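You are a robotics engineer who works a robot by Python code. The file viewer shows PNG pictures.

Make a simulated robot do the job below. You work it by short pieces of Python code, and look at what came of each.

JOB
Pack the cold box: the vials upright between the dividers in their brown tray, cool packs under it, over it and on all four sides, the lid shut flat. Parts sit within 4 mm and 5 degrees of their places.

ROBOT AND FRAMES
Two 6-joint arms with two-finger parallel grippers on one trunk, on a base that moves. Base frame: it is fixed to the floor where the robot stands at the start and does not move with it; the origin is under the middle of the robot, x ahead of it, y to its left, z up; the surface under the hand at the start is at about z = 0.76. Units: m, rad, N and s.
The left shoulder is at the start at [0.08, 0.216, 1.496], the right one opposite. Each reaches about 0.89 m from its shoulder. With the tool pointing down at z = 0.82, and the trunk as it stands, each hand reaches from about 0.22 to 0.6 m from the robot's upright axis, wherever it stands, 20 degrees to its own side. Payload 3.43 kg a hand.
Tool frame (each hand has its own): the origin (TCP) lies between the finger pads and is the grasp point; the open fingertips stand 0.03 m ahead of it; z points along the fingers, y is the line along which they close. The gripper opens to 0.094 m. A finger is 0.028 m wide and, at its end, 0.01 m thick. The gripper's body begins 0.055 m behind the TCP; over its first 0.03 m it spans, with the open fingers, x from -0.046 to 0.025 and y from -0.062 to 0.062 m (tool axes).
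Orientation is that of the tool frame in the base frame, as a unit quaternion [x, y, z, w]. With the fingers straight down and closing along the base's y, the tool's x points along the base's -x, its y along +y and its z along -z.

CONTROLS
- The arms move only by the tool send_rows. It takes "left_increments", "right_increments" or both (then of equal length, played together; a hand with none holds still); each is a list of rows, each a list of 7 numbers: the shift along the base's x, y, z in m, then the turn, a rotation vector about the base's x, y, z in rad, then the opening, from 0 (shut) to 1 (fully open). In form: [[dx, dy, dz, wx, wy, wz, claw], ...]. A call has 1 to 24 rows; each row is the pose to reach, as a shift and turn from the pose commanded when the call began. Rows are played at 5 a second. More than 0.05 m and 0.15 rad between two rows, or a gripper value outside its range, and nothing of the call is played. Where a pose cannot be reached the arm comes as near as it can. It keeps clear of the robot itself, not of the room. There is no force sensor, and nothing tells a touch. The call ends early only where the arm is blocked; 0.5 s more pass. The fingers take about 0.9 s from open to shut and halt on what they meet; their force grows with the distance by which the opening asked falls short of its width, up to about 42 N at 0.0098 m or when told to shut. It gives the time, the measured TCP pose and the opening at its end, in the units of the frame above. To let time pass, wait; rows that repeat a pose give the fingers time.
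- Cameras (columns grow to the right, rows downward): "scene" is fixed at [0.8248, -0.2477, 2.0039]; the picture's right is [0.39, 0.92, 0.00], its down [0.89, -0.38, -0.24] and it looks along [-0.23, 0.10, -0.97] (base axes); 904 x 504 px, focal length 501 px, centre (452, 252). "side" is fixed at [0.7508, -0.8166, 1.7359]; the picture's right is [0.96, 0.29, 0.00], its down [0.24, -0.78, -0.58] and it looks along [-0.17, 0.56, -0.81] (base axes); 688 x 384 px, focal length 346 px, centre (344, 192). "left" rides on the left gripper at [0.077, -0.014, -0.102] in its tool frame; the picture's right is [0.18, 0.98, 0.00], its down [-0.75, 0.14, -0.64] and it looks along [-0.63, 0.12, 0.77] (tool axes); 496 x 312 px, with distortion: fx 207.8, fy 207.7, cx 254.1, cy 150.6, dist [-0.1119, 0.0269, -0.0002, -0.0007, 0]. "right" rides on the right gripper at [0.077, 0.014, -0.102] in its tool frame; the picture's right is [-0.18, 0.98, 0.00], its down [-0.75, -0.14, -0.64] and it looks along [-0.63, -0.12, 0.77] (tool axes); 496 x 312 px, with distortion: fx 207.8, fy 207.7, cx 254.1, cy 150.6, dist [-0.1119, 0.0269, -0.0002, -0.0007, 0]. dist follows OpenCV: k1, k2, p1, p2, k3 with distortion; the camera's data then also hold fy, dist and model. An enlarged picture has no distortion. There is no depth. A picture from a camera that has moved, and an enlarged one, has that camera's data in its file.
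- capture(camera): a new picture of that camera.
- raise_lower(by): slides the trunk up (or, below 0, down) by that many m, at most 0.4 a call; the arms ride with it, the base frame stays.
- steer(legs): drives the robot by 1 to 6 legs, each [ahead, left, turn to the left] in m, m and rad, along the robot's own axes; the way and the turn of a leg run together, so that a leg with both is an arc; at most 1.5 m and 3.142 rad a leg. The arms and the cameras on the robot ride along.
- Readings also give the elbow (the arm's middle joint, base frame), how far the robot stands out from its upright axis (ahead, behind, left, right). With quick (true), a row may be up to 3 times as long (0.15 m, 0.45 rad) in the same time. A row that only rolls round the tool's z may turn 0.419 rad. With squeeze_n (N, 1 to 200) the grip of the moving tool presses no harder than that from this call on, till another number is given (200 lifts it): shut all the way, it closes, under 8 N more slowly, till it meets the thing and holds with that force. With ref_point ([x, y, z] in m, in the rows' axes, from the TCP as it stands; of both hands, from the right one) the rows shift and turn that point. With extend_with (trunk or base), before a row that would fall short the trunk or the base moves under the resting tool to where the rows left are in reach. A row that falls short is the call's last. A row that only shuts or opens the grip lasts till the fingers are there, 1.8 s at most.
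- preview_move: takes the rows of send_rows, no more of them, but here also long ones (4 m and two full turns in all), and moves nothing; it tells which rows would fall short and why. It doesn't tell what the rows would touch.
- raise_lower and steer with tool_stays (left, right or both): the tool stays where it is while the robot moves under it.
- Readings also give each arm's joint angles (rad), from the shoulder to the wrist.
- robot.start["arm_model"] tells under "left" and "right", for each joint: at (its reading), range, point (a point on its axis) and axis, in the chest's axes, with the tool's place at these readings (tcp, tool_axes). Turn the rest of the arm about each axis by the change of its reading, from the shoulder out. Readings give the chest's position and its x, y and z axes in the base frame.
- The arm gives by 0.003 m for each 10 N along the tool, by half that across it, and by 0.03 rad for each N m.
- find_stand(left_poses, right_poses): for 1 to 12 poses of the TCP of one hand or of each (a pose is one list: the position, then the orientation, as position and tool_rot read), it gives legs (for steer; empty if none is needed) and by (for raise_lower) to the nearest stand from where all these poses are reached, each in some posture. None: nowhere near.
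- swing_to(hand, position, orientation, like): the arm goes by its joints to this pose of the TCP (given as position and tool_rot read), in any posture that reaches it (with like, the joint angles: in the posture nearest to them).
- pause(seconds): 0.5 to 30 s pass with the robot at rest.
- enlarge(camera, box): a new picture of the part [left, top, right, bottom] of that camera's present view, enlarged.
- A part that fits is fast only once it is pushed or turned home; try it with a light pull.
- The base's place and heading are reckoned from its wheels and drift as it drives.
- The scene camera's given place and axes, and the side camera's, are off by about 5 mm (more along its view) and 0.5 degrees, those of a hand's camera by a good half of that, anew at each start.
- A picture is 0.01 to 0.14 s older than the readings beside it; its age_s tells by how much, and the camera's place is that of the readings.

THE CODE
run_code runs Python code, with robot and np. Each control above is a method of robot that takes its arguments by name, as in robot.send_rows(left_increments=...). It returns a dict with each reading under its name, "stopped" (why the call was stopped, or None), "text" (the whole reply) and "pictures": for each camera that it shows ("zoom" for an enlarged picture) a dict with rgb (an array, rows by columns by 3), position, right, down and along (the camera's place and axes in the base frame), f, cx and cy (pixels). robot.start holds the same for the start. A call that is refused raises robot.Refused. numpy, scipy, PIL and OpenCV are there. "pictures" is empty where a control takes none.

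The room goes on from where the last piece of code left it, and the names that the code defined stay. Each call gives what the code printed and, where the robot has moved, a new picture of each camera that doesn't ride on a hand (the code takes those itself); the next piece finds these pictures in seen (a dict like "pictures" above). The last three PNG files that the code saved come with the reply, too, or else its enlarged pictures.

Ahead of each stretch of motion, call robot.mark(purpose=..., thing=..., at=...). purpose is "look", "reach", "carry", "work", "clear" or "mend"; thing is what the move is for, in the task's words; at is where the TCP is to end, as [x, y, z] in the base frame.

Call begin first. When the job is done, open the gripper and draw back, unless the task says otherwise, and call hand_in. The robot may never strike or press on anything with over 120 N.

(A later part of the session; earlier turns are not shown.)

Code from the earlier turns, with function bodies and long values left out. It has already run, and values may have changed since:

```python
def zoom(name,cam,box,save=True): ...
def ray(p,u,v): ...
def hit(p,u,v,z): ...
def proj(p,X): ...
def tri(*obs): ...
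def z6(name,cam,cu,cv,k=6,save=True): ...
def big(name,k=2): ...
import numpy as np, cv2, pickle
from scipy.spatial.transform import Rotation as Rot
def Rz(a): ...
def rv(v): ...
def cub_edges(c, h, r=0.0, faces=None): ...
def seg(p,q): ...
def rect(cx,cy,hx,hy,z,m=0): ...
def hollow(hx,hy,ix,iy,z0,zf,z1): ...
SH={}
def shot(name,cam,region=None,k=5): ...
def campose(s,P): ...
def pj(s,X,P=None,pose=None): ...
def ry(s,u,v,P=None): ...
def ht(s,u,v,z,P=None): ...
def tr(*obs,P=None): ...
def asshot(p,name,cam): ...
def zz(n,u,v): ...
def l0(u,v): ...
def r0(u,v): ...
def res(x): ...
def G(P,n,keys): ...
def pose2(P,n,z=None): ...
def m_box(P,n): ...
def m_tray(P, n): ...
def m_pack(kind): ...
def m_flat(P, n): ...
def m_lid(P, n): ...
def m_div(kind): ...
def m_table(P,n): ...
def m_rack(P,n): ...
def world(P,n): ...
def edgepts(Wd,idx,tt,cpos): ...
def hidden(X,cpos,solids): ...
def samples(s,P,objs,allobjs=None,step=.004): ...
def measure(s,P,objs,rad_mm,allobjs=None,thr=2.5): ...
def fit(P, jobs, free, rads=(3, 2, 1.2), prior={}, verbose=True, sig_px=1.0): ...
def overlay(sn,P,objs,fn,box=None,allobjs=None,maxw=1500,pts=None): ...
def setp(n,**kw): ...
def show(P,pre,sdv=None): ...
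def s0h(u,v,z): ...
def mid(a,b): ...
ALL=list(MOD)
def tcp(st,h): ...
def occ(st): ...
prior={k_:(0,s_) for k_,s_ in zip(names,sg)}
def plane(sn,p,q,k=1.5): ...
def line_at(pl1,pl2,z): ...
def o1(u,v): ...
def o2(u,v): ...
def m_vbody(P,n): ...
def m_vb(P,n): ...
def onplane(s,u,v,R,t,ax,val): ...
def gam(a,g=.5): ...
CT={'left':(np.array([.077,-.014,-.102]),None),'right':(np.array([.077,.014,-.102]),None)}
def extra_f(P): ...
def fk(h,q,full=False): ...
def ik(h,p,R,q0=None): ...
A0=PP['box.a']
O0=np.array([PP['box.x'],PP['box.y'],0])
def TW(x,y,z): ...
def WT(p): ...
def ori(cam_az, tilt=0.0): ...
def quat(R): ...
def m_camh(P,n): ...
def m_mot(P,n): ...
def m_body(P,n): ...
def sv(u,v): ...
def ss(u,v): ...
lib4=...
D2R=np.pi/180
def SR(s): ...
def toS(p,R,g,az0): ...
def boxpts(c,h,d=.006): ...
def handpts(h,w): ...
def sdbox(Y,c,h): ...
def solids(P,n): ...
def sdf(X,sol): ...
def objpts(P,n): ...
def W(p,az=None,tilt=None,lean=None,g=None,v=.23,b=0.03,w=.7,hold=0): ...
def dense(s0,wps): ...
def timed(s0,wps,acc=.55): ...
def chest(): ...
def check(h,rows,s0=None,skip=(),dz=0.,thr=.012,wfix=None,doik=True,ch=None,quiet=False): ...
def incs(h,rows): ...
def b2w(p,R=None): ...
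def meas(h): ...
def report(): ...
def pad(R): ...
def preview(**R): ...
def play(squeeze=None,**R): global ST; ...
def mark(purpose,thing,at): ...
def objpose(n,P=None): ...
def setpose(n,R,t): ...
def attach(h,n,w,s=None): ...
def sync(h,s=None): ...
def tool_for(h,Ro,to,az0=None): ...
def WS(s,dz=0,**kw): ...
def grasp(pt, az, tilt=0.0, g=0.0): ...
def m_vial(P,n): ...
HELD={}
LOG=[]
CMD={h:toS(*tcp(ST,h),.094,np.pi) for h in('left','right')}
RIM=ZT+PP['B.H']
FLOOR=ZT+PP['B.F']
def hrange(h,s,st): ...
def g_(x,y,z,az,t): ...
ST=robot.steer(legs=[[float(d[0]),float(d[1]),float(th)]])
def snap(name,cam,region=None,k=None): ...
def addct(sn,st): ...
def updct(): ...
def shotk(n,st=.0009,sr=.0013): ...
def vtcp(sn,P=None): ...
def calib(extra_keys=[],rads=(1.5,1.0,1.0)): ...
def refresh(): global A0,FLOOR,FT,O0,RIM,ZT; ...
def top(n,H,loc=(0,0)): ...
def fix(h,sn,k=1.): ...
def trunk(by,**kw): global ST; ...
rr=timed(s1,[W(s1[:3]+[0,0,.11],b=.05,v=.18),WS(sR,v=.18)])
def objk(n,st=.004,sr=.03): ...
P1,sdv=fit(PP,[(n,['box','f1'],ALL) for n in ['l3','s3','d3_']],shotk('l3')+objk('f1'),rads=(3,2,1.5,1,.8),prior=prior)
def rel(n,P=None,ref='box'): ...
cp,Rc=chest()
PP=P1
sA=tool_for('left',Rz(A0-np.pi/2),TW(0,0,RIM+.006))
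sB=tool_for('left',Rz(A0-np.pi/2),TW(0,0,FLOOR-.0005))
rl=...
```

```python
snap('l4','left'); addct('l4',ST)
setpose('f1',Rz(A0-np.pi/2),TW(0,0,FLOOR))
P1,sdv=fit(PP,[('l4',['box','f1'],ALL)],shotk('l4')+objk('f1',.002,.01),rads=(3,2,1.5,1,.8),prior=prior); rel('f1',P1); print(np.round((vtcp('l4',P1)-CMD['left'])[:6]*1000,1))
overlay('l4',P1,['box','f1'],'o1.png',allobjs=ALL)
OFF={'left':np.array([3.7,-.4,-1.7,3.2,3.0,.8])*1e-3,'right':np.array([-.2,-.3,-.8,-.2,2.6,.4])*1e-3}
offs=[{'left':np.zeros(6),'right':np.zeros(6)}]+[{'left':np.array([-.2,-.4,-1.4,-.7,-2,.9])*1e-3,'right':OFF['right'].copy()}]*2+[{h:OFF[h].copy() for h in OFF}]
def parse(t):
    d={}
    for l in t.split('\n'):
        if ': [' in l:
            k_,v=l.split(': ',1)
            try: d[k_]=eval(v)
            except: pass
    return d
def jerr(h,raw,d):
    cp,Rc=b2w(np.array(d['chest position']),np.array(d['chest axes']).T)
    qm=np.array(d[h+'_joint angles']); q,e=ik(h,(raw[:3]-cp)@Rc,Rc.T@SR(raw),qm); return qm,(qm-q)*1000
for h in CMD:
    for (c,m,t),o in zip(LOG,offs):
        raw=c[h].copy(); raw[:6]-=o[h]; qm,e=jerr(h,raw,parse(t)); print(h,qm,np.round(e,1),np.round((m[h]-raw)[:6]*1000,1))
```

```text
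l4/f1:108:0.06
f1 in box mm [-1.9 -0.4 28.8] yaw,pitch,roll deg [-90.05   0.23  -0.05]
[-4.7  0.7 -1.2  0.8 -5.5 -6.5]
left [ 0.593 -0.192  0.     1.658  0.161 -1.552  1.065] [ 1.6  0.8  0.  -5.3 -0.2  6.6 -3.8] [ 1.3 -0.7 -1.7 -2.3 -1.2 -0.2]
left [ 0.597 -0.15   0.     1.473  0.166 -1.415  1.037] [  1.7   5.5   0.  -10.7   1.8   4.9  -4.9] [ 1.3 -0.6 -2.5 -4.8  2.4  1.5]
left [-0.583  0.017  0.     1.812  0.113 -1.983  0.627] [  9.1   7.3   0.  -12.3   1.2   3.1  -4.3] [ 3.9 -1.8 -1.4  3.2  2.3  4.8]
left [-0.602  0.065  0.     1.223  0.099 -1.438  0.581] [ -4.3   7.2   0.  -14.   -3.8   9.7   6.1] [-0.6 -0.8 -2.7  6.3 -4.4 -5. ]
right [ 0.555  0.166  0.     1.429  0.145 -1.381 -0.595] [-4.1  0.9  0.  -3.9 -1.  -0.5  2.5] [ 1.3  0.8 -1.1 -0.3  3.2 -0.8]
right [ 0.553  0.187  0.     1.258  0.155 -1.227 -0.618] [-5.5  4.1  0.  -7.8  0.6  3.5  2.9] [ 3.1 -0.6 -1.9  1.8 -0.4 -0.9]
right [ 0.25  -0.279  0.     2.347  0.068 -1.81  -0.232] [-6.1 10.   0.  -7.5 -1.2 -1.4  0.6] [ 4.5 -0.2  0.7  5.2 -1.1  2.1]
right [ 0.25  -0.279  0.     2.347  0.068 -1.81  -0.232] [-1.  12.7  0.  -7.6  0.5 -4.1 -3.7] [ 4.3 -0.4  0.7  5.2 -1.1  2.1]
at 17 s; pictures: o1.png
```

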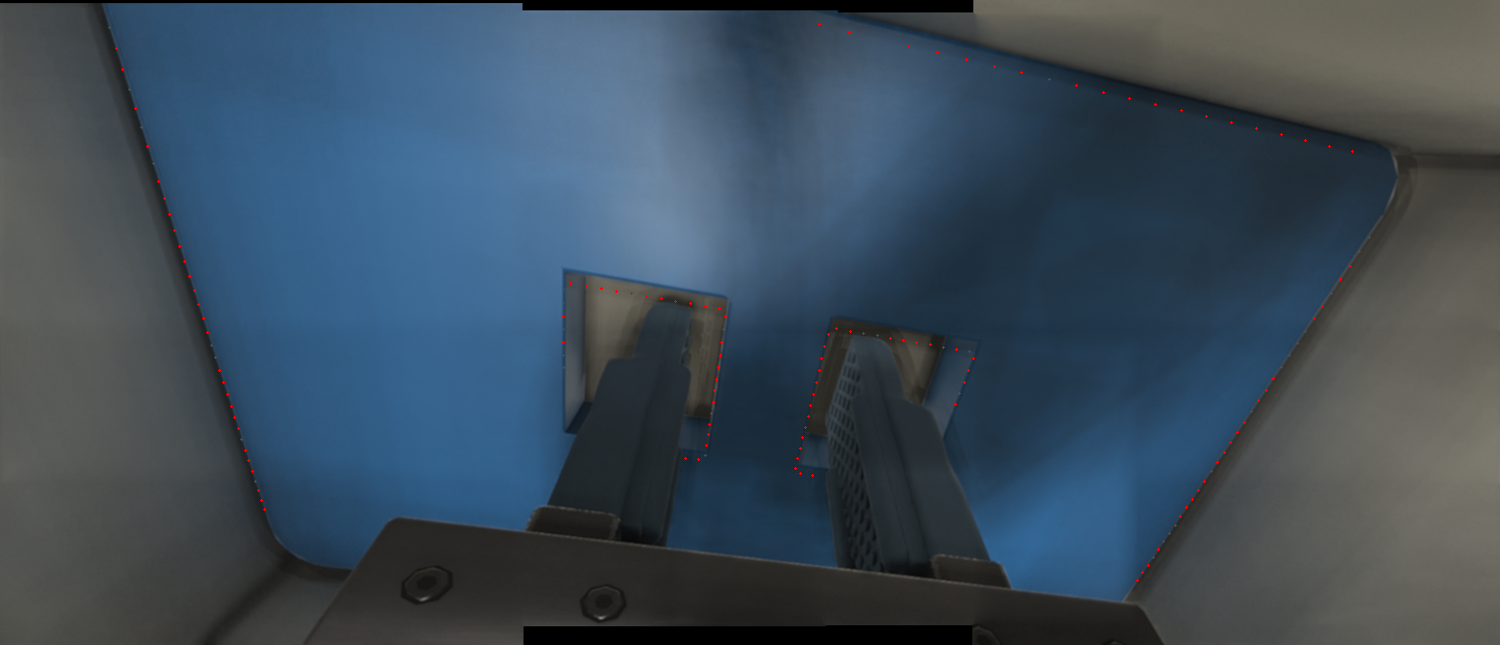

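```python
setpose('f1',Rz(A0-np.pi/2),TW(-.004,-.001,FLOOR))
P1,sdv=fit(PP,[('l4',['f1'],ALL)],objk('f1',.004,.01),rads=(4,3,2,1.5,1,.8),prior=prior); rel('f1',P1)
def fix(h,v):
    if isinstance(v,str): v=vtcp(v)
    d=v[:6]-CMD[h][:6]; CMD[h][:6]+=d; OFF[h]+=d
fix('left',meas('left')); setpose('f1',Rz(A0-np.pi/2),TW(-.0015,-.0005,FLOOR))
def apart(rl,rr):
    R=pad(dict(left=rl,right=rr)); ds=[]
    for a,b in zip(R['left'],R['right']):
        Y=[]
        for h,s in(('left',a),('right',b)):
            p=list(handpts(h,s[6]).values())+([HELD[h]['pts']] if h in HELD else []); Y.append(np.vstack(p)[::11]@SR(s).T+s[:3])
        ds.append(np.linalg.norm(Y[0][:,None]-Y[1][None],axis=2).min())
    print('hands apart min %.3f @%d'%(min(ds),np.argmin(ds)))
def delay(h,rows,n): return np.vstack([np.tile(CMD[h],(n,1)),rows]) if n>0 else rows
gL=grasp(top('ps2',PP['SP.H']-.017),PP['ps2.a']+np.pi,-20*D2R,.044); DZ=.118
s0=CMD['left']
rl=timed(s0,[W(s0[:3]+[0,0,.03],v=.1,b=.002),W([s0[0],s0[1],.995],b=.025),W(gL[:3]+[0,0,DZ+.045],az=gL[3],tilt=gL[4],lean=0,g=.044)])
check('left',rl,thr=.012)
GAP=.021; ys=PP['B.iy']-GAP-.0098
sR=tool_for('right',Rz(A0),TW(0,-ys,RIM+.008))
rr=delay('right',timed(CMD['right'],[WS(sR,.016,b=.012),WS(sR,v=.06)]),9); check('right',rr,thr=.012); apart(rl,rr)
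print(preview(left=rl,right=rr))
```

```text
l4/f1:104:0.03
f1 in box mm [-4.9 -0.5 28.8] yaw,pitch,roll deg [-90.01   0.25  -0.05]
left: 17 rows; tip-box 5.7@0, tip-f1 4.1@0, fing-f1 11.9@0, body-box 11.6@1, cam-box 4.0@0
   ik err 0.0@15 ext 0.473..0.643 q6 min -1.983@5 q7 -0.05..0.63 q5 -0.02..0.10 q1 -0.60..0.06 q2 -0.01
right: 16 rows; tip-otherhand 32.5@15, held-otherhand 33.6@14, fing-otherhand 37.1@15, held-box 8.4@15
   ik err 0.0@9 ext 0.317..0.342 q6 min -1.861@13 q7 -0.23..0.56 q5 -0.16..0.07 q1 -0.62..0.24 q2 -0.34
hands apart min 0.192 @4
every row is in reach
at 17 s; pictures: scene, side
```

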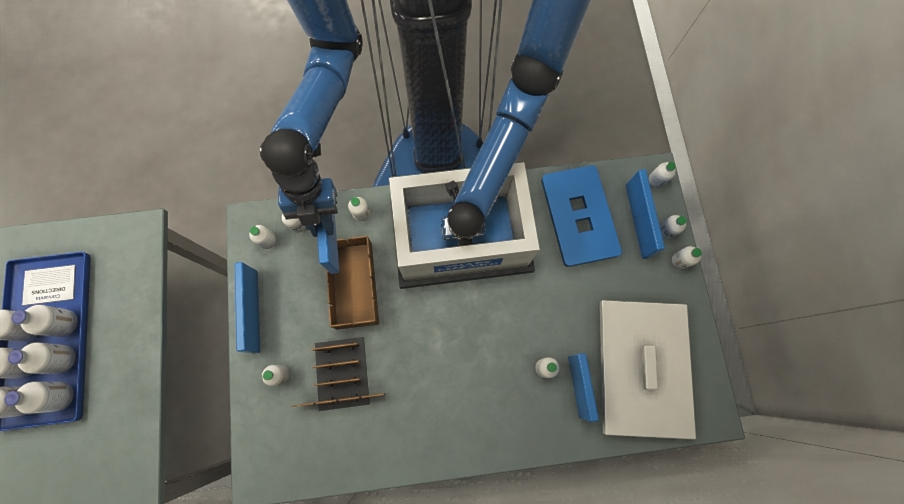

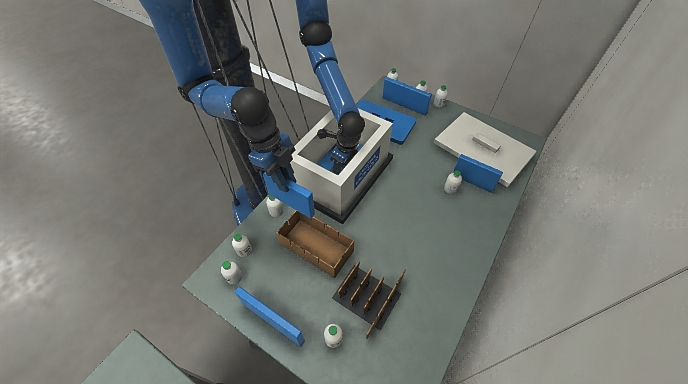

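```python
snap('s4','scene',(375,150,555,295)); snap('d4','side',(275,70,405,215))
P1,sdv=fit(PP,[(n,['box'],ALL) for n in ['s4','d4']],['box.x','box.y','box.a'],rads=(4,3,2,1.5,1,.8)); print(WT([P1['box.x'],P1['box.y'],0])*1000,(P1['box.a']-A0)/D2R)
overlay('s4',P1,['box','f1'],'o1.png',allobjs=ALL)
t,R=b2w(*tcp(ST,'left'))
pts_=[t+R@CT['left'][0]]+[t+R@np.array([-.044,s_*.015,z]) for s_ in(-1,1) for z in(-.095,-.06)]
overlay('d4',P1,['box'],'o2.png',allobjs=ALL,pts=pts_)
```

```text
s4/box:385:0.04 d4/box:280:0.07
[-1.8771  0.025   0.    ] -0.05982520857679163
at 17 s; pictures: o1.png, o2.png
```

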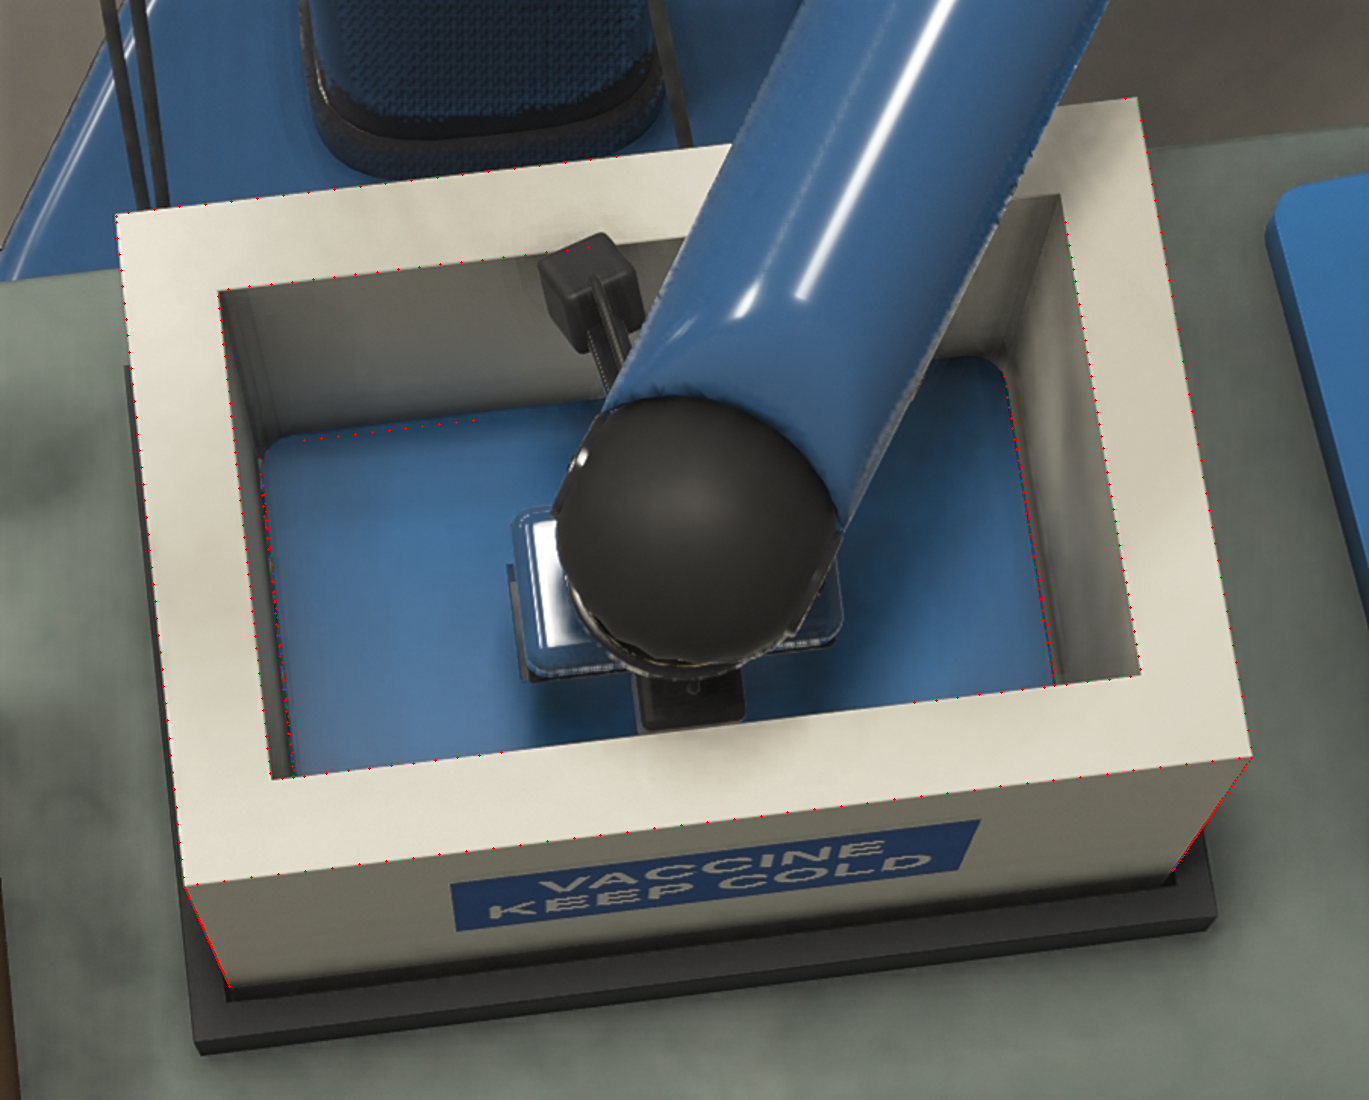

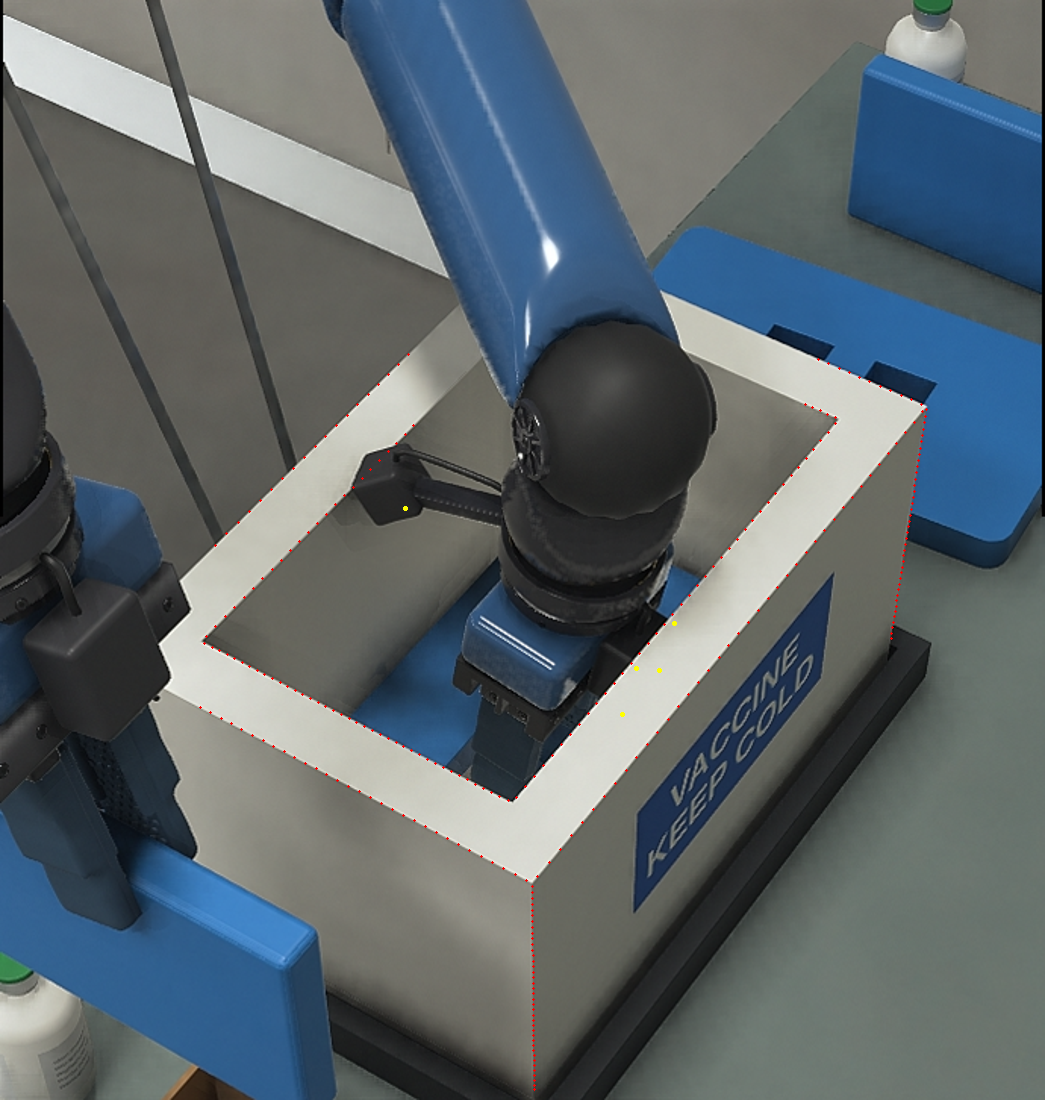

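```python
for k_ in('box.x','box.y','box.a'): PP[k_]=P1[k_]
refresh(); setpose('f1',Rz(A0-np.pi/2),TW(-.002,-.0005,FLOOR))
fix('right',meas('right'))
sR=tool_for('right',Rz(A0),TW(0,-ys,RIM+.008))
rr=delay('right',timed(CMD['right'],[WS(sR,.016,b=.012),WS(sR,v=.06)]),8); check('left',rl); check('right',rr,thr=.012); apart(rl,rr)
mark('carry','short cool pack for the right side',sR); play(left=rl,right=rr)
sync('right',meas('right'))
snap('r5','right'); snap('s5','scene',(375,150,555,295)); snap('d5','side',(275,70,405,215)); addct('r5',ST)
P1,sdv=fit(PP,[(n,['box','f1','ps1'],ALL) for n in ['r5','s5','d5']],shotk('r5')+objk('ps1')+['f1.x','f1.y','f1.a','f1.z','box.x','box.y','box.a'],rads=(3,2,1.5,1,.8),prior={k_:v for k_,v in prior.items() if not k_.startswith('f1')}); show(P1,'r5 ps1',sdv)
rel('ps1',P1); rel('f1',P1); print(WT([P1['box.x'],P1['box.y'],0])*1000); print(np.round((vtcp('r5',P1)-CMD['right'])[:6]*1000,1))
overlay('r5',P1,['box','f1','ps1'],'o1.png',allobjs=ALL); overlay('s5',P1,['box','f1','ps1'],'o2.png',allobjs=ALL,maxw=1000); overlay('d5',P1,['box','f1','ps1'],'o3.png',allobjs=ALL,maxw=800)
```

```text
left: 17 rows; tip-box 5.7@0, tip-f1 2.8@0, fing-f1 11.7@0, body-box 9.7@1, cam-box 5.4@0
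   ik err 0.0@15 ext 0.473..0.643 q6 min -1.983@5 q7 -0.05..0.63 q5 -0.02..0.10 q1 -0.60..0.06 q2 -0.01
right: 15 rows; held-otherhand 33.9@13, tip-otherhand 33.9@14, fing-otherhand 38.3@14, held-box 8.4@14
   ik err 0.0@0 ext 0.317..0.341 q6 min -1.862@12 q7 -0.22..0.57 q5 -0.16..0.06 q1 -0.63..0.24 q2 -0.34
hands apart min 0.190 @4
left T [0.4011 0.2277 1.0342] az 180.0 tilt -19.9 w 0.0439 | read-cmd mm/mrad [ 2.3 -1.4  0.1 -6.4  1.9 -0.4]
right T [-0.0103 -0.0968  1.0601] az 180.0 tilt -14.8 w 0.0196 | read-cmd mm/mrad [-2.5  0.8 -2.  -0.3  3.2 -4.3]
t 21.9 chest z 1.5081 stopped: None
r5/box:123:0.09 r5/f1:76:0.10 r5/ps1:60:0.04 s5/box:398:0.05 s5/f1:157:0.24 s5/ps1:57:0.12 d5/box:383:0.07 d5/f1:54:0.21 d5/ps1:96:0.16
r5 {'0': '0.0004~0.3', '1': '0.0001~0.3', '2': '0.0001~0.4', '3': '-0.0002~1.1', '4': '0.0001~1.1', '5': '0.0003~1.0'}
ps1 {'x': '0.4769~0.4', 'y': '-0.1649~0.2', 'a': '-0.2805~2.0', 'z': '0.9483~0.3', 'rx': '0.0033~2.1', 'ry': '0.0047~5.1'}
ps1 in box mm [ -6.  -96.7 189. ] yaw,pitch,roll deg [-0.15  0.27  0.19]
f1 in box mm [-1.9 -1.1 28.2] yaw,pitch,roll deg [-90.02   0.     0.  ]
[ 0.0303 -0.0319  0.    ]
[-3.8  1.  -1.7 -1.9  2.4 -2. ]
at 22 s; pictures: scene, side, o1.png, o2.png, o3.png
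```

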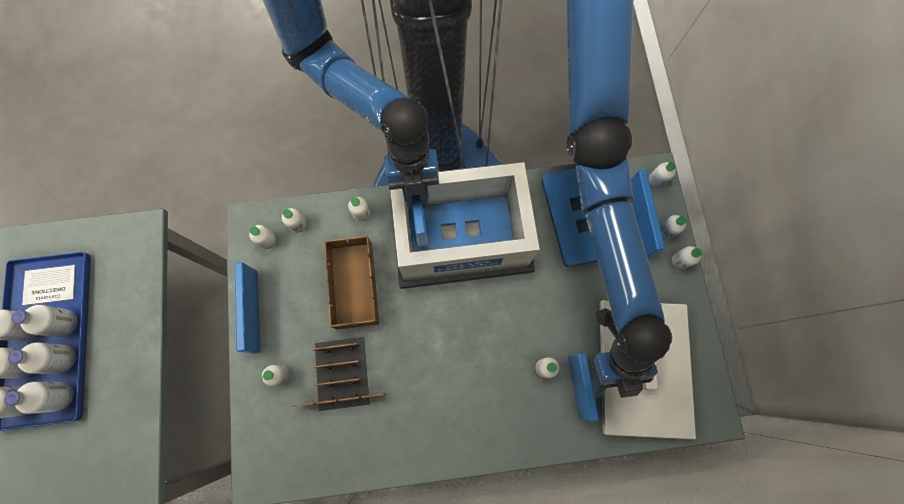

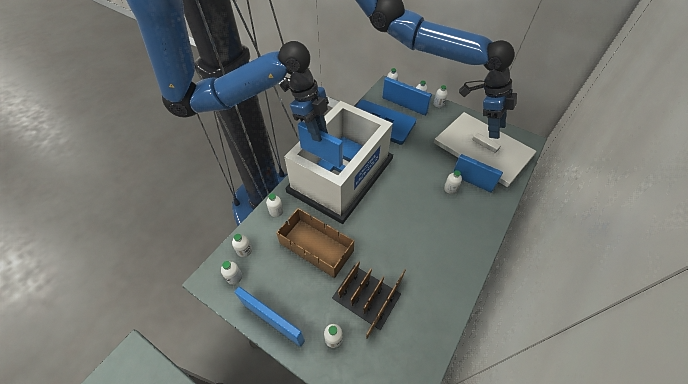

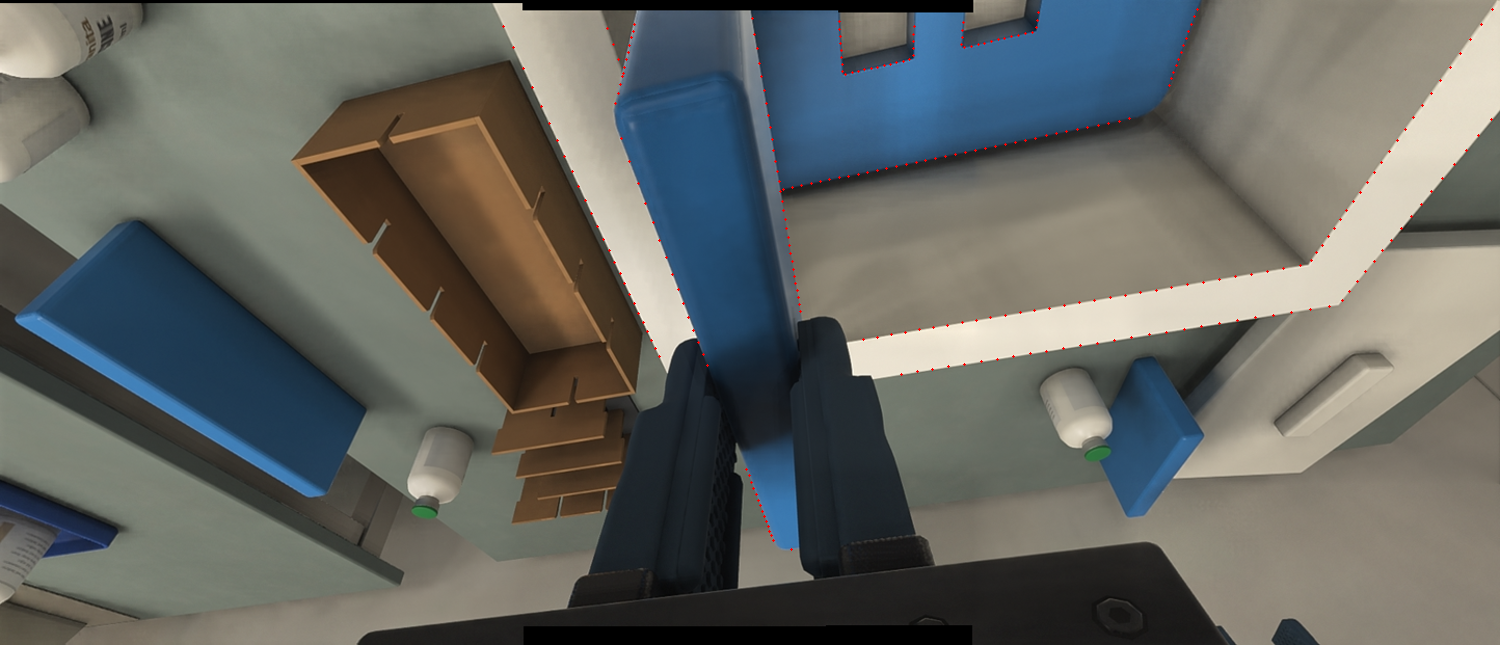

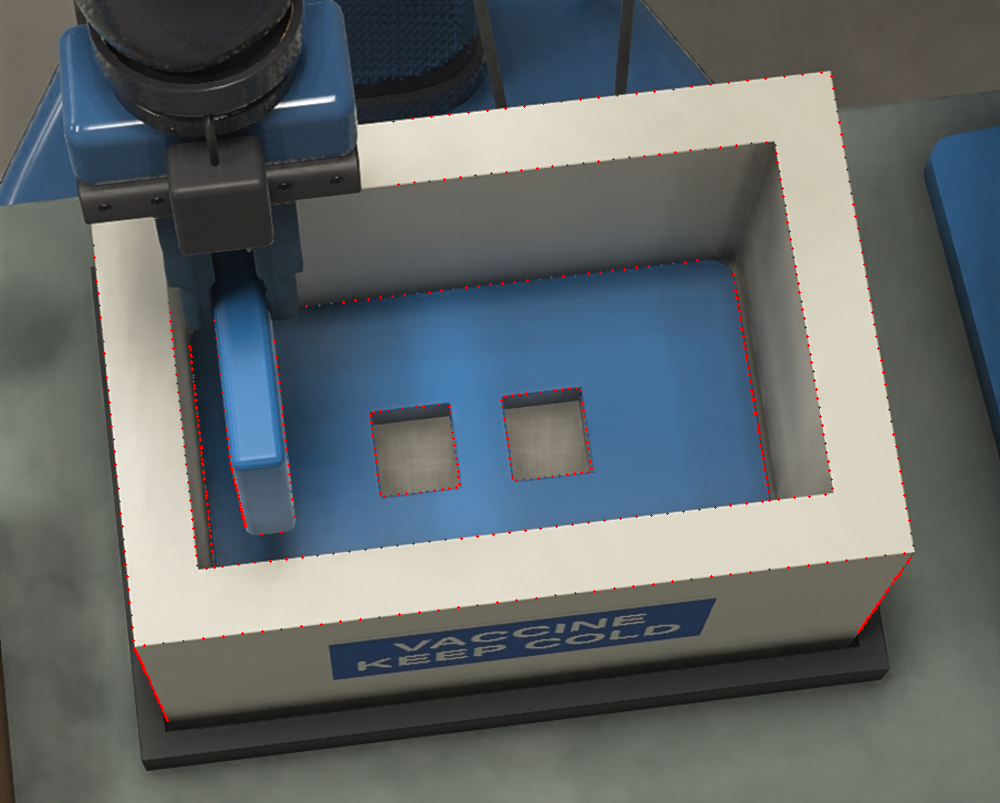

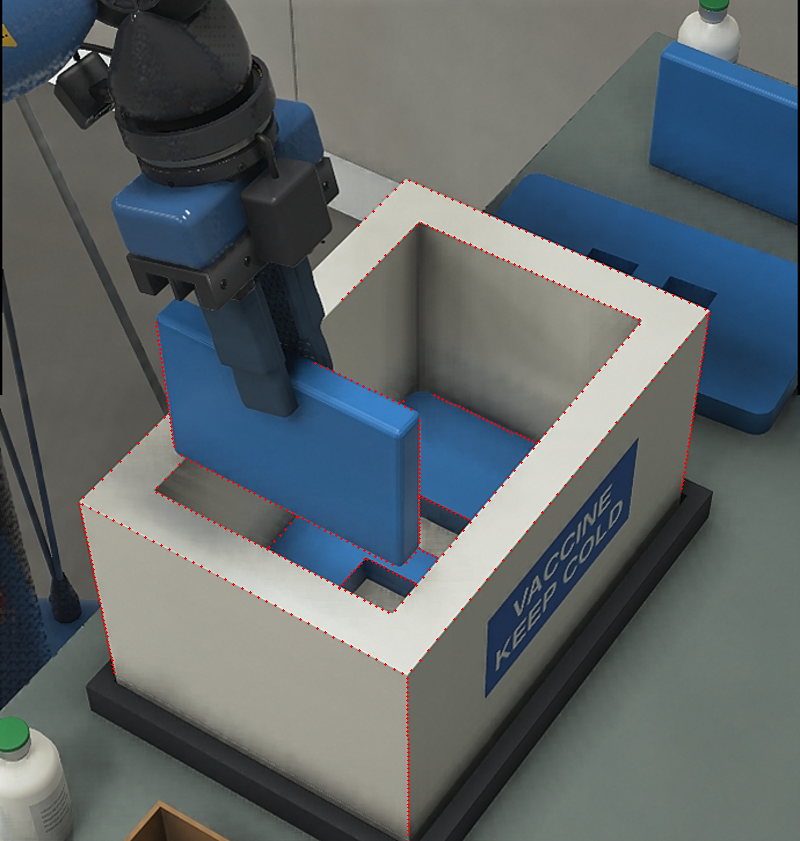

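```python
PP=P1; refresh(); FT=FLOOR+.0203; fix('right','r5'); attach('right','ps1',.0196)
RAWLOG=[]
lib4=lib4.replace("        for h,r in R.items(): CMD[h]=r[idx[-1]].copy()\n","        for h,r in R.items(): CMD[h]=r[idx[-1]].copy()\n        RAWLOG.append(dict(rows={h:r[idx][:,:6]-OFF[h] for h,r in R.items()},meas={h:meas(h) for h in CMD},ch=ST['chest position'][2],held={h:HELD[h]['n'] for h in HELD},q={h:ST[h+'_joint angles'] for h in CMD}))\n")
exec(lib4)
sA=tool_for('right',Rz(A0),TW(0,-ys,RIM+.003)); sB=tool_for('right',Rz(A0),TW(0,-ys,FT-.0005))
rr=timed(CMD['right'],[WS(sA,v=.025,b=.002),WS(sA,-.012,v=.04,b=.002),WS(sB,.012,v=.13,b=.002),WS(sB,v=.03,hold=1),W(None,g=.0265)])
check('right',rr,thr=.01); print(preview(right=rr))
mark('carry','short cool pack for the right side',sB); play(right=rr)
sync('right',meas('right')); HELD.pop('right'); rel('ps1')
```

```text
right: 11 rows; held-box 1.9@1, fing-box 2.3@10, held-f1 -0.6@9, tip-box 7.7@10
   ik err 0.0@1 ext 0.344..0.456 q6 min -1.807@0 q7 0.57..0.64 q5 -0.16..-0.15 q1 -0.63..-0.63 q2 -0.33
every row is in reach
left T [0.4013 0.2279 1.0346] az 179.9 tilt -19.9 w 0.0439 | read-cmd mm/mrad [ 2.5 -1.3  0.5 -8.1  1.7  1.3]
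right T [-0.0046 -0.0955  0.9198] az 180.0 tilt -15.2 w 0.0265 | read-cmd mm/mrad [ 2.   0.7  0.3 -1.3 -1.8  1.5]
t 24.8 chest z 1.5081 stopped: None
ps1 in box mm [  1.9 -95.8  48.5] yaw,pitch,roll deg [-0.1  -0.1  -0.08]
at 25 s; pictures: scene, side
```

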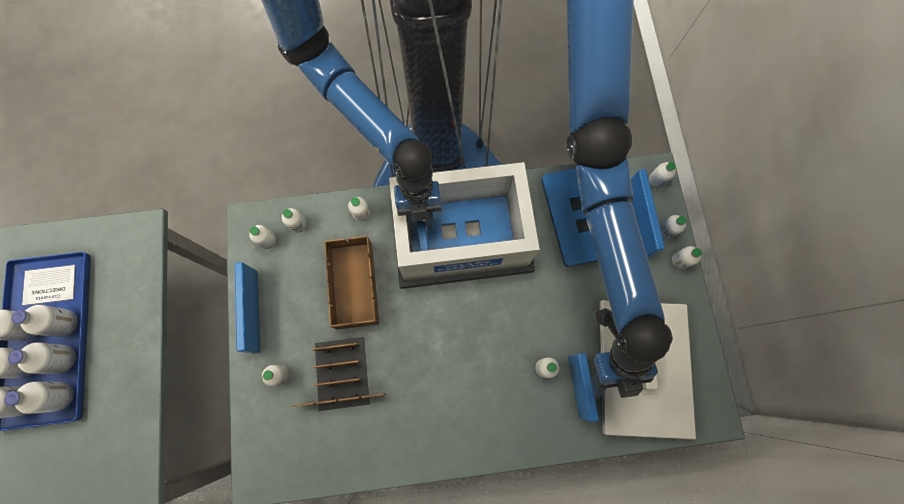

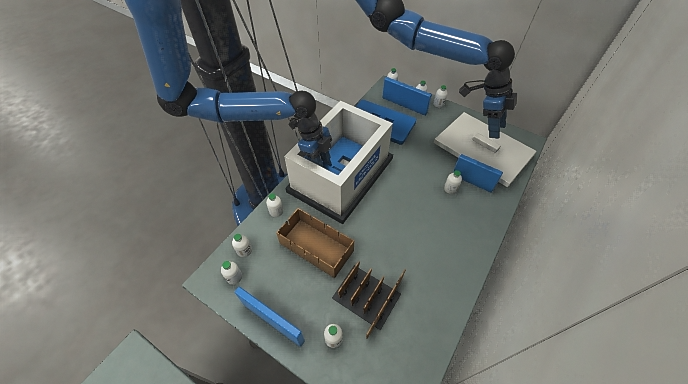

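```python
setpose('ps1',Rz(A0),TW(.0015,-.096,FT))
gR=grasp(top('pl1',PP['SP.H']-.018),PP['pl1.a']+np.pi,-20*D2R,.044)
s0=CMD['right']
rr=timed(s0,[W(s0[:3]+[0,0,.025],v=.08,b=.002),W([s0[0],s0[1],1.005],b=.025),W(gR[:3]+[0,0,DZ+.045],az=gR[3],tilt=gR[4],lean=0,g=.044)])
check('right',rr); print(preview(right=rr))
mark('reach','long cool pack',rr[-1]); play(right=rr)
mark('reach','short cool pack',CMD['left'][:3]-[0,0,DZ]); trunk(-DZ)
snap('l6','left'); snap('r6','right'); snap('s6','scene',(375,150,555,295)); addct('l6',ST); addct('r6',ST)
P1,sdv=fit(PP,[('l6',['ps2','v5','lid'],ALL),('r6',['pl1','tray','v4','rack','d1','d2','d3','dl'],ALL),('s6',['box','ps1','f1'],ALL)],shotk('l6')+shotk('r6')+['ps1.x','ps1.y','ps1.a','box.x','box.y','box.a'],rads=(3,2,1.5,1,.8),prior={k_:v for k_,v in prior.items() if not k_.startswith('ps1')}); show(P1,'l6 r6',sdv); rel('ps1',P1); print(WT([P1['box.x'],P1['box.y'],0])*1000)
for h in CMD: print(np.round((vtcp(h[0]+'6',P1)-CMD[h])[:6]*1000,1))
overlay('l6',P1,ALL,'o1.png',maxw=1100); overlay('r6',P1,ALL,'o2.png',maxw=1100); overlay('s6',P1,['box','f1','ps1'],'o3.png',allobjs=ALL,maxw=900)
```

```text
right: 15 rows; tip-box 7.7@0, tip-ps1 2.7@0, fing-box 2.3@0, fing-ps1 7.9@0
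   ik err 0.0@3 ext 0.372..0.510 q6 min -1.654@11 q7 -0.73..0.63 q5 -0.16..0.24 q1 -0.63..0.78 q2 -0.37
every row is in reach
left T [0.4015 0.2276 1.0347] az 180.0 tilt -19.9 w 0.0439 | read-cmd mm/mrad [ 2.6 -1.6  0.6 -6.4  1.9 -0.4]
right T [ 0.1245 -0.5336  1.0342] az 180.2 tilt -19.9 w 0.0437 | read-cmd mm/mrad [ 3.3 -2.3  1.1  2.6  1.3  4.1]
t 28.8 chest z 1.5081 stopped: None
left T [0.4001 0.2279 0.9174] az 180.0 tilt -19.9 w 0.0439 | read-cmd mm/mrad [ 1.4 -1.   1.3 -6.4  1.9 -0.4]
right T [ 0.1227 -0.5341  0.9165] az 180.2 tilt -19.9 w 0.0437 | read-cmd mm/mrad [ 1.4 -2.3  1.4  2.6  1.3  4.1]
t 30.8 chest z 1.3892 stopped: None
l6/ps2:83:0.10 l6/v5:11:0.25 l6/lid:105:0.05 r6/pl1:84:0.15 r6/tray:83:0.05 r6/rack:56:0.13 r6/d1:61:0.08 r6/d2:63:0.05 r6/d3:62:0.09 r6/dl:71:0.15 s6/box:448:0.04 s6/ps1:84:0.05 s6/f1:160:0.21
l6 {'0': '0.0007~0.3', '1': '-0.0006~0.3', '2': '0.0002~0.3', '3': '0.0000~1.1', '4': '0.0002~1.0', '5': '0.0003~0.9'}
r6 {'0': '-0.0007~0.2', '1': '0.0007~0.3', '2': '0.0004~0.3', '3': '-0.0005~0.9', '4': '-0.0004~0.9', '5': '-0.0001~1.0'}
ps1 in box mm [  0.7 -96.   48.6] yaw,pitch,roll deg [-0.13  0.    0.  ]
[0.0058 0.0281 0.    ]
[ 1.5  0.9  0.8 -6.9  2.2  0.9]
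[ 0.  -2.   2.5  2.1  1.3  2.9]
at 31 s; pictures: scene, side, o1.png, o2.png, o3.png
```

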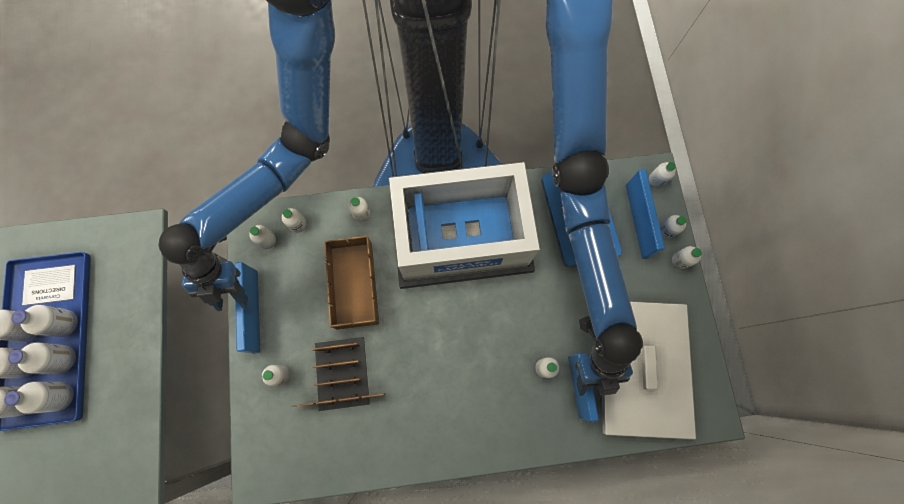

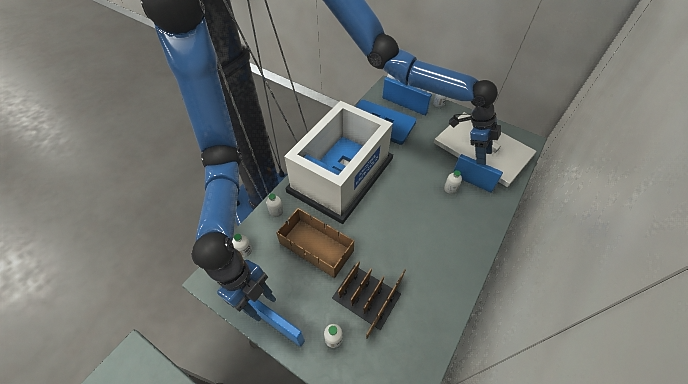

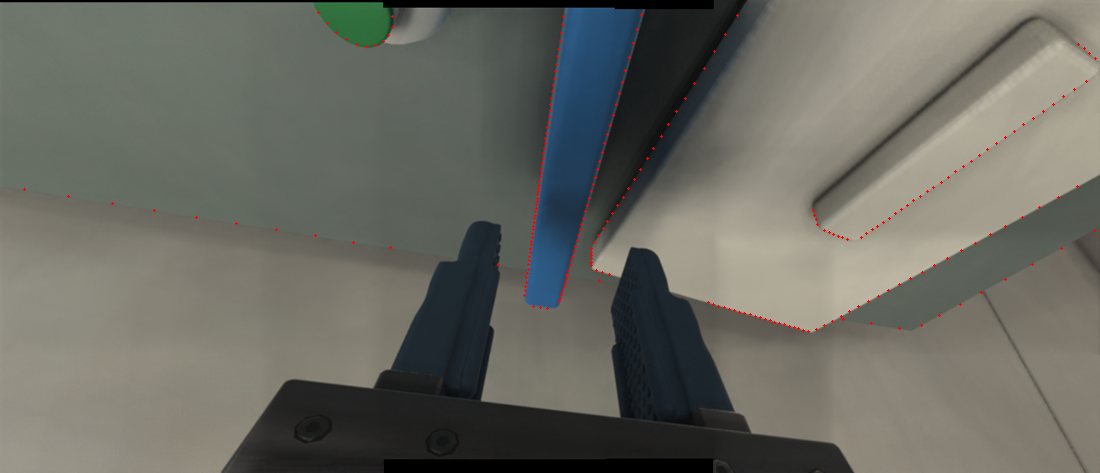

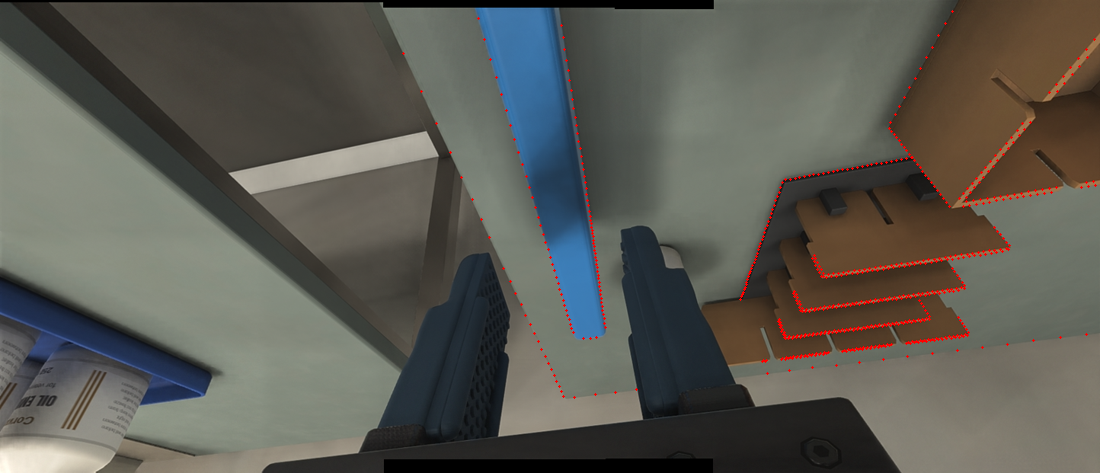

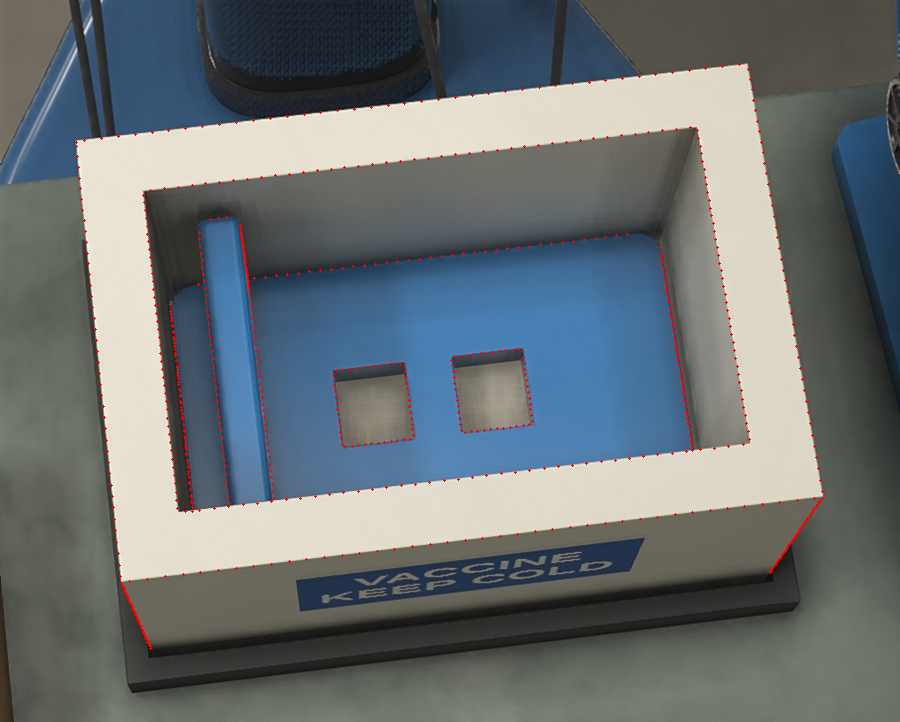

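```python
PP=P1; refresh(); fix('left','l6'); fix('right','r6')
gL=grasp(top('ps2',PP['SP.H']-.017),PP['ps2.a']+np.pi,-20*D2R,.044); gR=grasp(top('pl1',PP['SP.H']-.018),PP['pl1.a']+np.pi,-20*D2R,.044)
rl=timed(CMD['left'],[WS(gL,v=.1,hold=1),W(None,g=0)]); rr=timed(CMD['right'],[WS(gR,v=.1,hold=1),W(None,g=0)])
check('left',rl[:-1]); check('right',rr[:-1]); assert len(rl)==len(rr)
mark('reach','short and long cool packs',gL); play(left=rl,right=rr)
attach('left','ps2',.0196,meas('left')); attach('right','pl1',.0196,meas('right'))
assert .017<ST['left_gripper_width']<.022 and .017<ST['right_gripper_width']<.022
mark('carry','short cool pack for the left side',CMD['left'][:3]+[0,0,DZ]); trunk(DZ)
sL=tool_for('left',Rz(A0),TW(0,ys,RIM+.008)); s0=CMD['left']
rl=timed(s0,[W(TW(.21,.17,sL[2]+.018),b=.06),WS(sL,.016,b=.012),WS(sL,v=.06)]); check('left',rl,thr=.02)
sR=tool_for('right',Rz(A0+np.pi/4),TW(.0,-.36,RIM+.022),az0=CMD['right'][3]+.8)
rr=timed(CMD['right'],[WS(sR,v=.18)]); check('right',rr,thr=.02); apart(rl,rr); print(preview(left=rl,right=rr))
```

```text
left: 4 rows; tip-ps2 11.6@1
   ik err 0.0@0 ext 0.647..0.664 q6 min -1.233@0 q7 -0.06..-0.05 q5 0.02..0.02 q1 0.05..0.06 q2 0.70
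right: 4 rows; tip-pl1 11.3@1
   ik err 0.0@2 ext 0.514..0.536 q6 min -1.621@0 q7 -0.77..-0.74 q5 0.24..0.24 q1 0.78..0.78 q2 0.19
left T [0.3996 0.2281 0.8714] az 180.4 tilt -19.8 w 0.0196 | read-cmd mm/mrad [ 0.9 -0.5  0.3  0.2  4.   1. ]
right T [ 0.1214 -0.5313  0.8682] az 179.8 tilt -19.8 w 0.02 | read-cmd mm/mrad [ 1.1  0.8 -1.9 -4.   3.7  1.2]
t 32.9 chest z 1.3892 stopped: None
left T [0.3994 0.2267 0.9875] az 180.5 tilt -19.6 w 0.0196 | read-cmd mm/mrad [ 0.4 -1.8 -1.6  2.   6.2 -0.4]
right T [ 0.1229 -0.5315  0.9862] az 180.1 tilt -20.1 w 0.0199 | read-cmd mm/mrad [ 2.5  0.2 -1.9  2.1 -2.3  1.4]
t 34.9 chest z 1.5071 stopped: None
left: 13 rows; held-box 8.4@12
   ik err 0.0@1 ext 0.315..0.653 q6 min -1.762@8 q7 -0.04..0.49 q5 -0.18..0.02 q1 -0.53..0.05 q2 -0.40
right: 9 rows; 
   ik err 3.6@8 ext 0.358..0.529 q6 min -2.007@8 q7 -1.36..-0.79 q5 0.25..0.39 q1 0.75..0.78 q2 -0.20
hands apart min 0.356 @12
every row is in reach
at 35 s; pictures: scene, side
```

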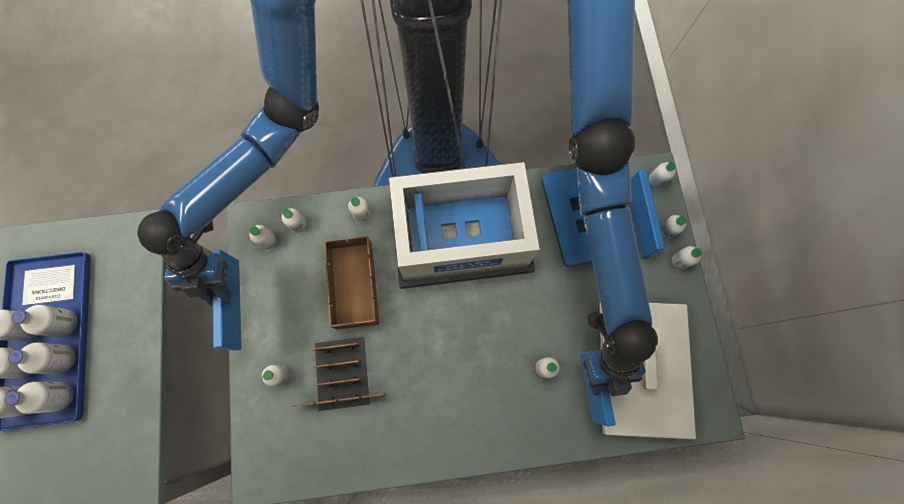

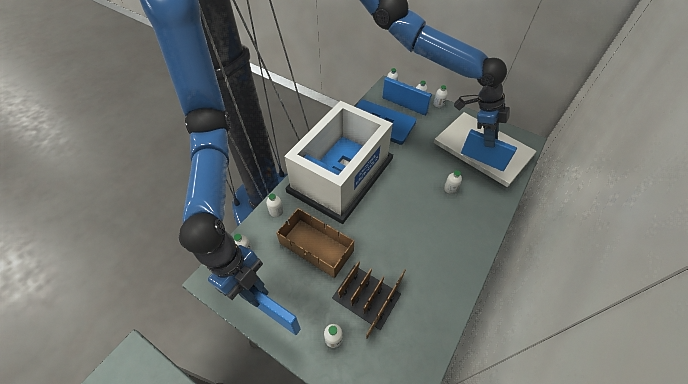

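```python
def look(tag,h,objs,freeobjs=(),planar=(),cams=('scene',),rads=(3,2,1.5,1,.8),boxfree=True,reg=None,show_=True,hreg=None):
    # pictures at rest + fit of hand pose, held/free parts and the box
    global PP
    jobs=[]; ks=[]; pr=dict(prior)
    if h:
        if h in HELD: sync(h,meas(h))
        sn=h[0]+tag; snap(sn,h,hreg); addct(sn,ST); jobs.append((sn,objs,ALL)); ks+=shotk(sn); pr.update({k_:prior[k_] for k_ in ks})
    for c in cams:
        n=('s' if c=='scene' else 'd')+tag+'_'; snap(n,c,(reg or {}).get(c,{'scene':(378,158,548,262),'side':(278,92,402,200)}[c])); jobs.append((n,objs,ALL))
    for n in freeobjs:
        kk=objk(n) if not n.startswith('v') else [k_ for k_ in objk(n) if not k_.endswith('.a')]; ks+=kk; pr.update({k_:prior[k_] for k_ in kk})
    for n in list(planar)+(['box'] if boxfree and 'box' in objs else []):
        kk=[n+'.x',n+'.y']+([] if n[0]=='v' else [n+'.a']); ks+=kk; pr.update({k_:(PP[k_],.004 if k_[-1]!='a' else .03) for k_ in kk})
    P,sdv=fit(PP,jobs,ks,rads=rads,prior=pr); b0=WT([P['box.x'],P['box.y'],0])*1000
    if 'box' in objs and boxfree: print('box shift',b0[:2].round(1),round((P['box.a']-A0)/D2R,2))
    if h: print('vision-cmd',np.round((vtcp(sn,P)-CMD[h])[:6]*1000,1),'shot',np.round([P[f'{sn}.{i}']*1000 for i in range(6)],1))
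    if show_:
        for i,j in enumerate(jobs[:3]): overlay(j[0],P,objs,f'o{i+1}.png',allobjs=ALL,maxw=1300 if SH[j[0]]['cam'] in CMD else 900)
    global LAST; LAST=(P,sdv,jobs)
    return P
def accept(P,h=None,tag=None):
    global PP
    PP=P; refresh2()
    if h:
        fix(h,h[0]+tag)
        if h in HELD: attach(h,HELD[h]['n'],HELD[h]['w'])
def refresh2():
    global A0,O0
    A0=PP['box.a']; O0=np.array([PP['box.x'],PP['box.y'],0])
sync('right',meas('right'))
mark('carry','short cool pack for the left side',sL); play(left=rl)
P1=look('7','left',['box','f1','ps1','ps2'],['ps2'],cams=('scene','side')); rel('ps2',P1)
```

```text
left T [-0.0078  0.0947  1.0616] az 179.9 tilt -19.9 w 0.0196 | read-cmd mm/mrad [ 0.8 -2.2 -0.1 -1.1 -1.6 -5.6]
right T [ 0.1225 -0.5318  0.9866] az 180.1 tilt -20.1 w 0.0199 | read-cmd mm/mrad [ 2.   0.  -1.5  2.1 -2.3  1.4]
t 38.1 chest z 1.5071 stopped: None
l7/box:127:0.10 l7/f1:31:0.06 l7/ps1:39:0.21 l7/ps2:60:0.06 s7_/box:307:0.05 s7_/f1:135:0.21 s7_/ps1:84:0.06 s7_/ps2:59:0.13 d7_/box:337:0.09 d7_/f1:79:0.14 d7_/ps1:29:0.37 d7_/ps2:92:0.17
box shift [-0. -0.] -0.0
vision-cmd [-0.5 -0.4 -0.4  0.  -0.3 -4.9] shot [ 1.6 -0.5 -0.6  0.9 -0.1  0.8]
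ps2 in box mm [  0.6  96.5 190.6] yaw,pitch,roll deg [ 0.05 -0.03  0.21]
at 38 s; pictures: scene, side, o1.png, o2.png, o3.png
```

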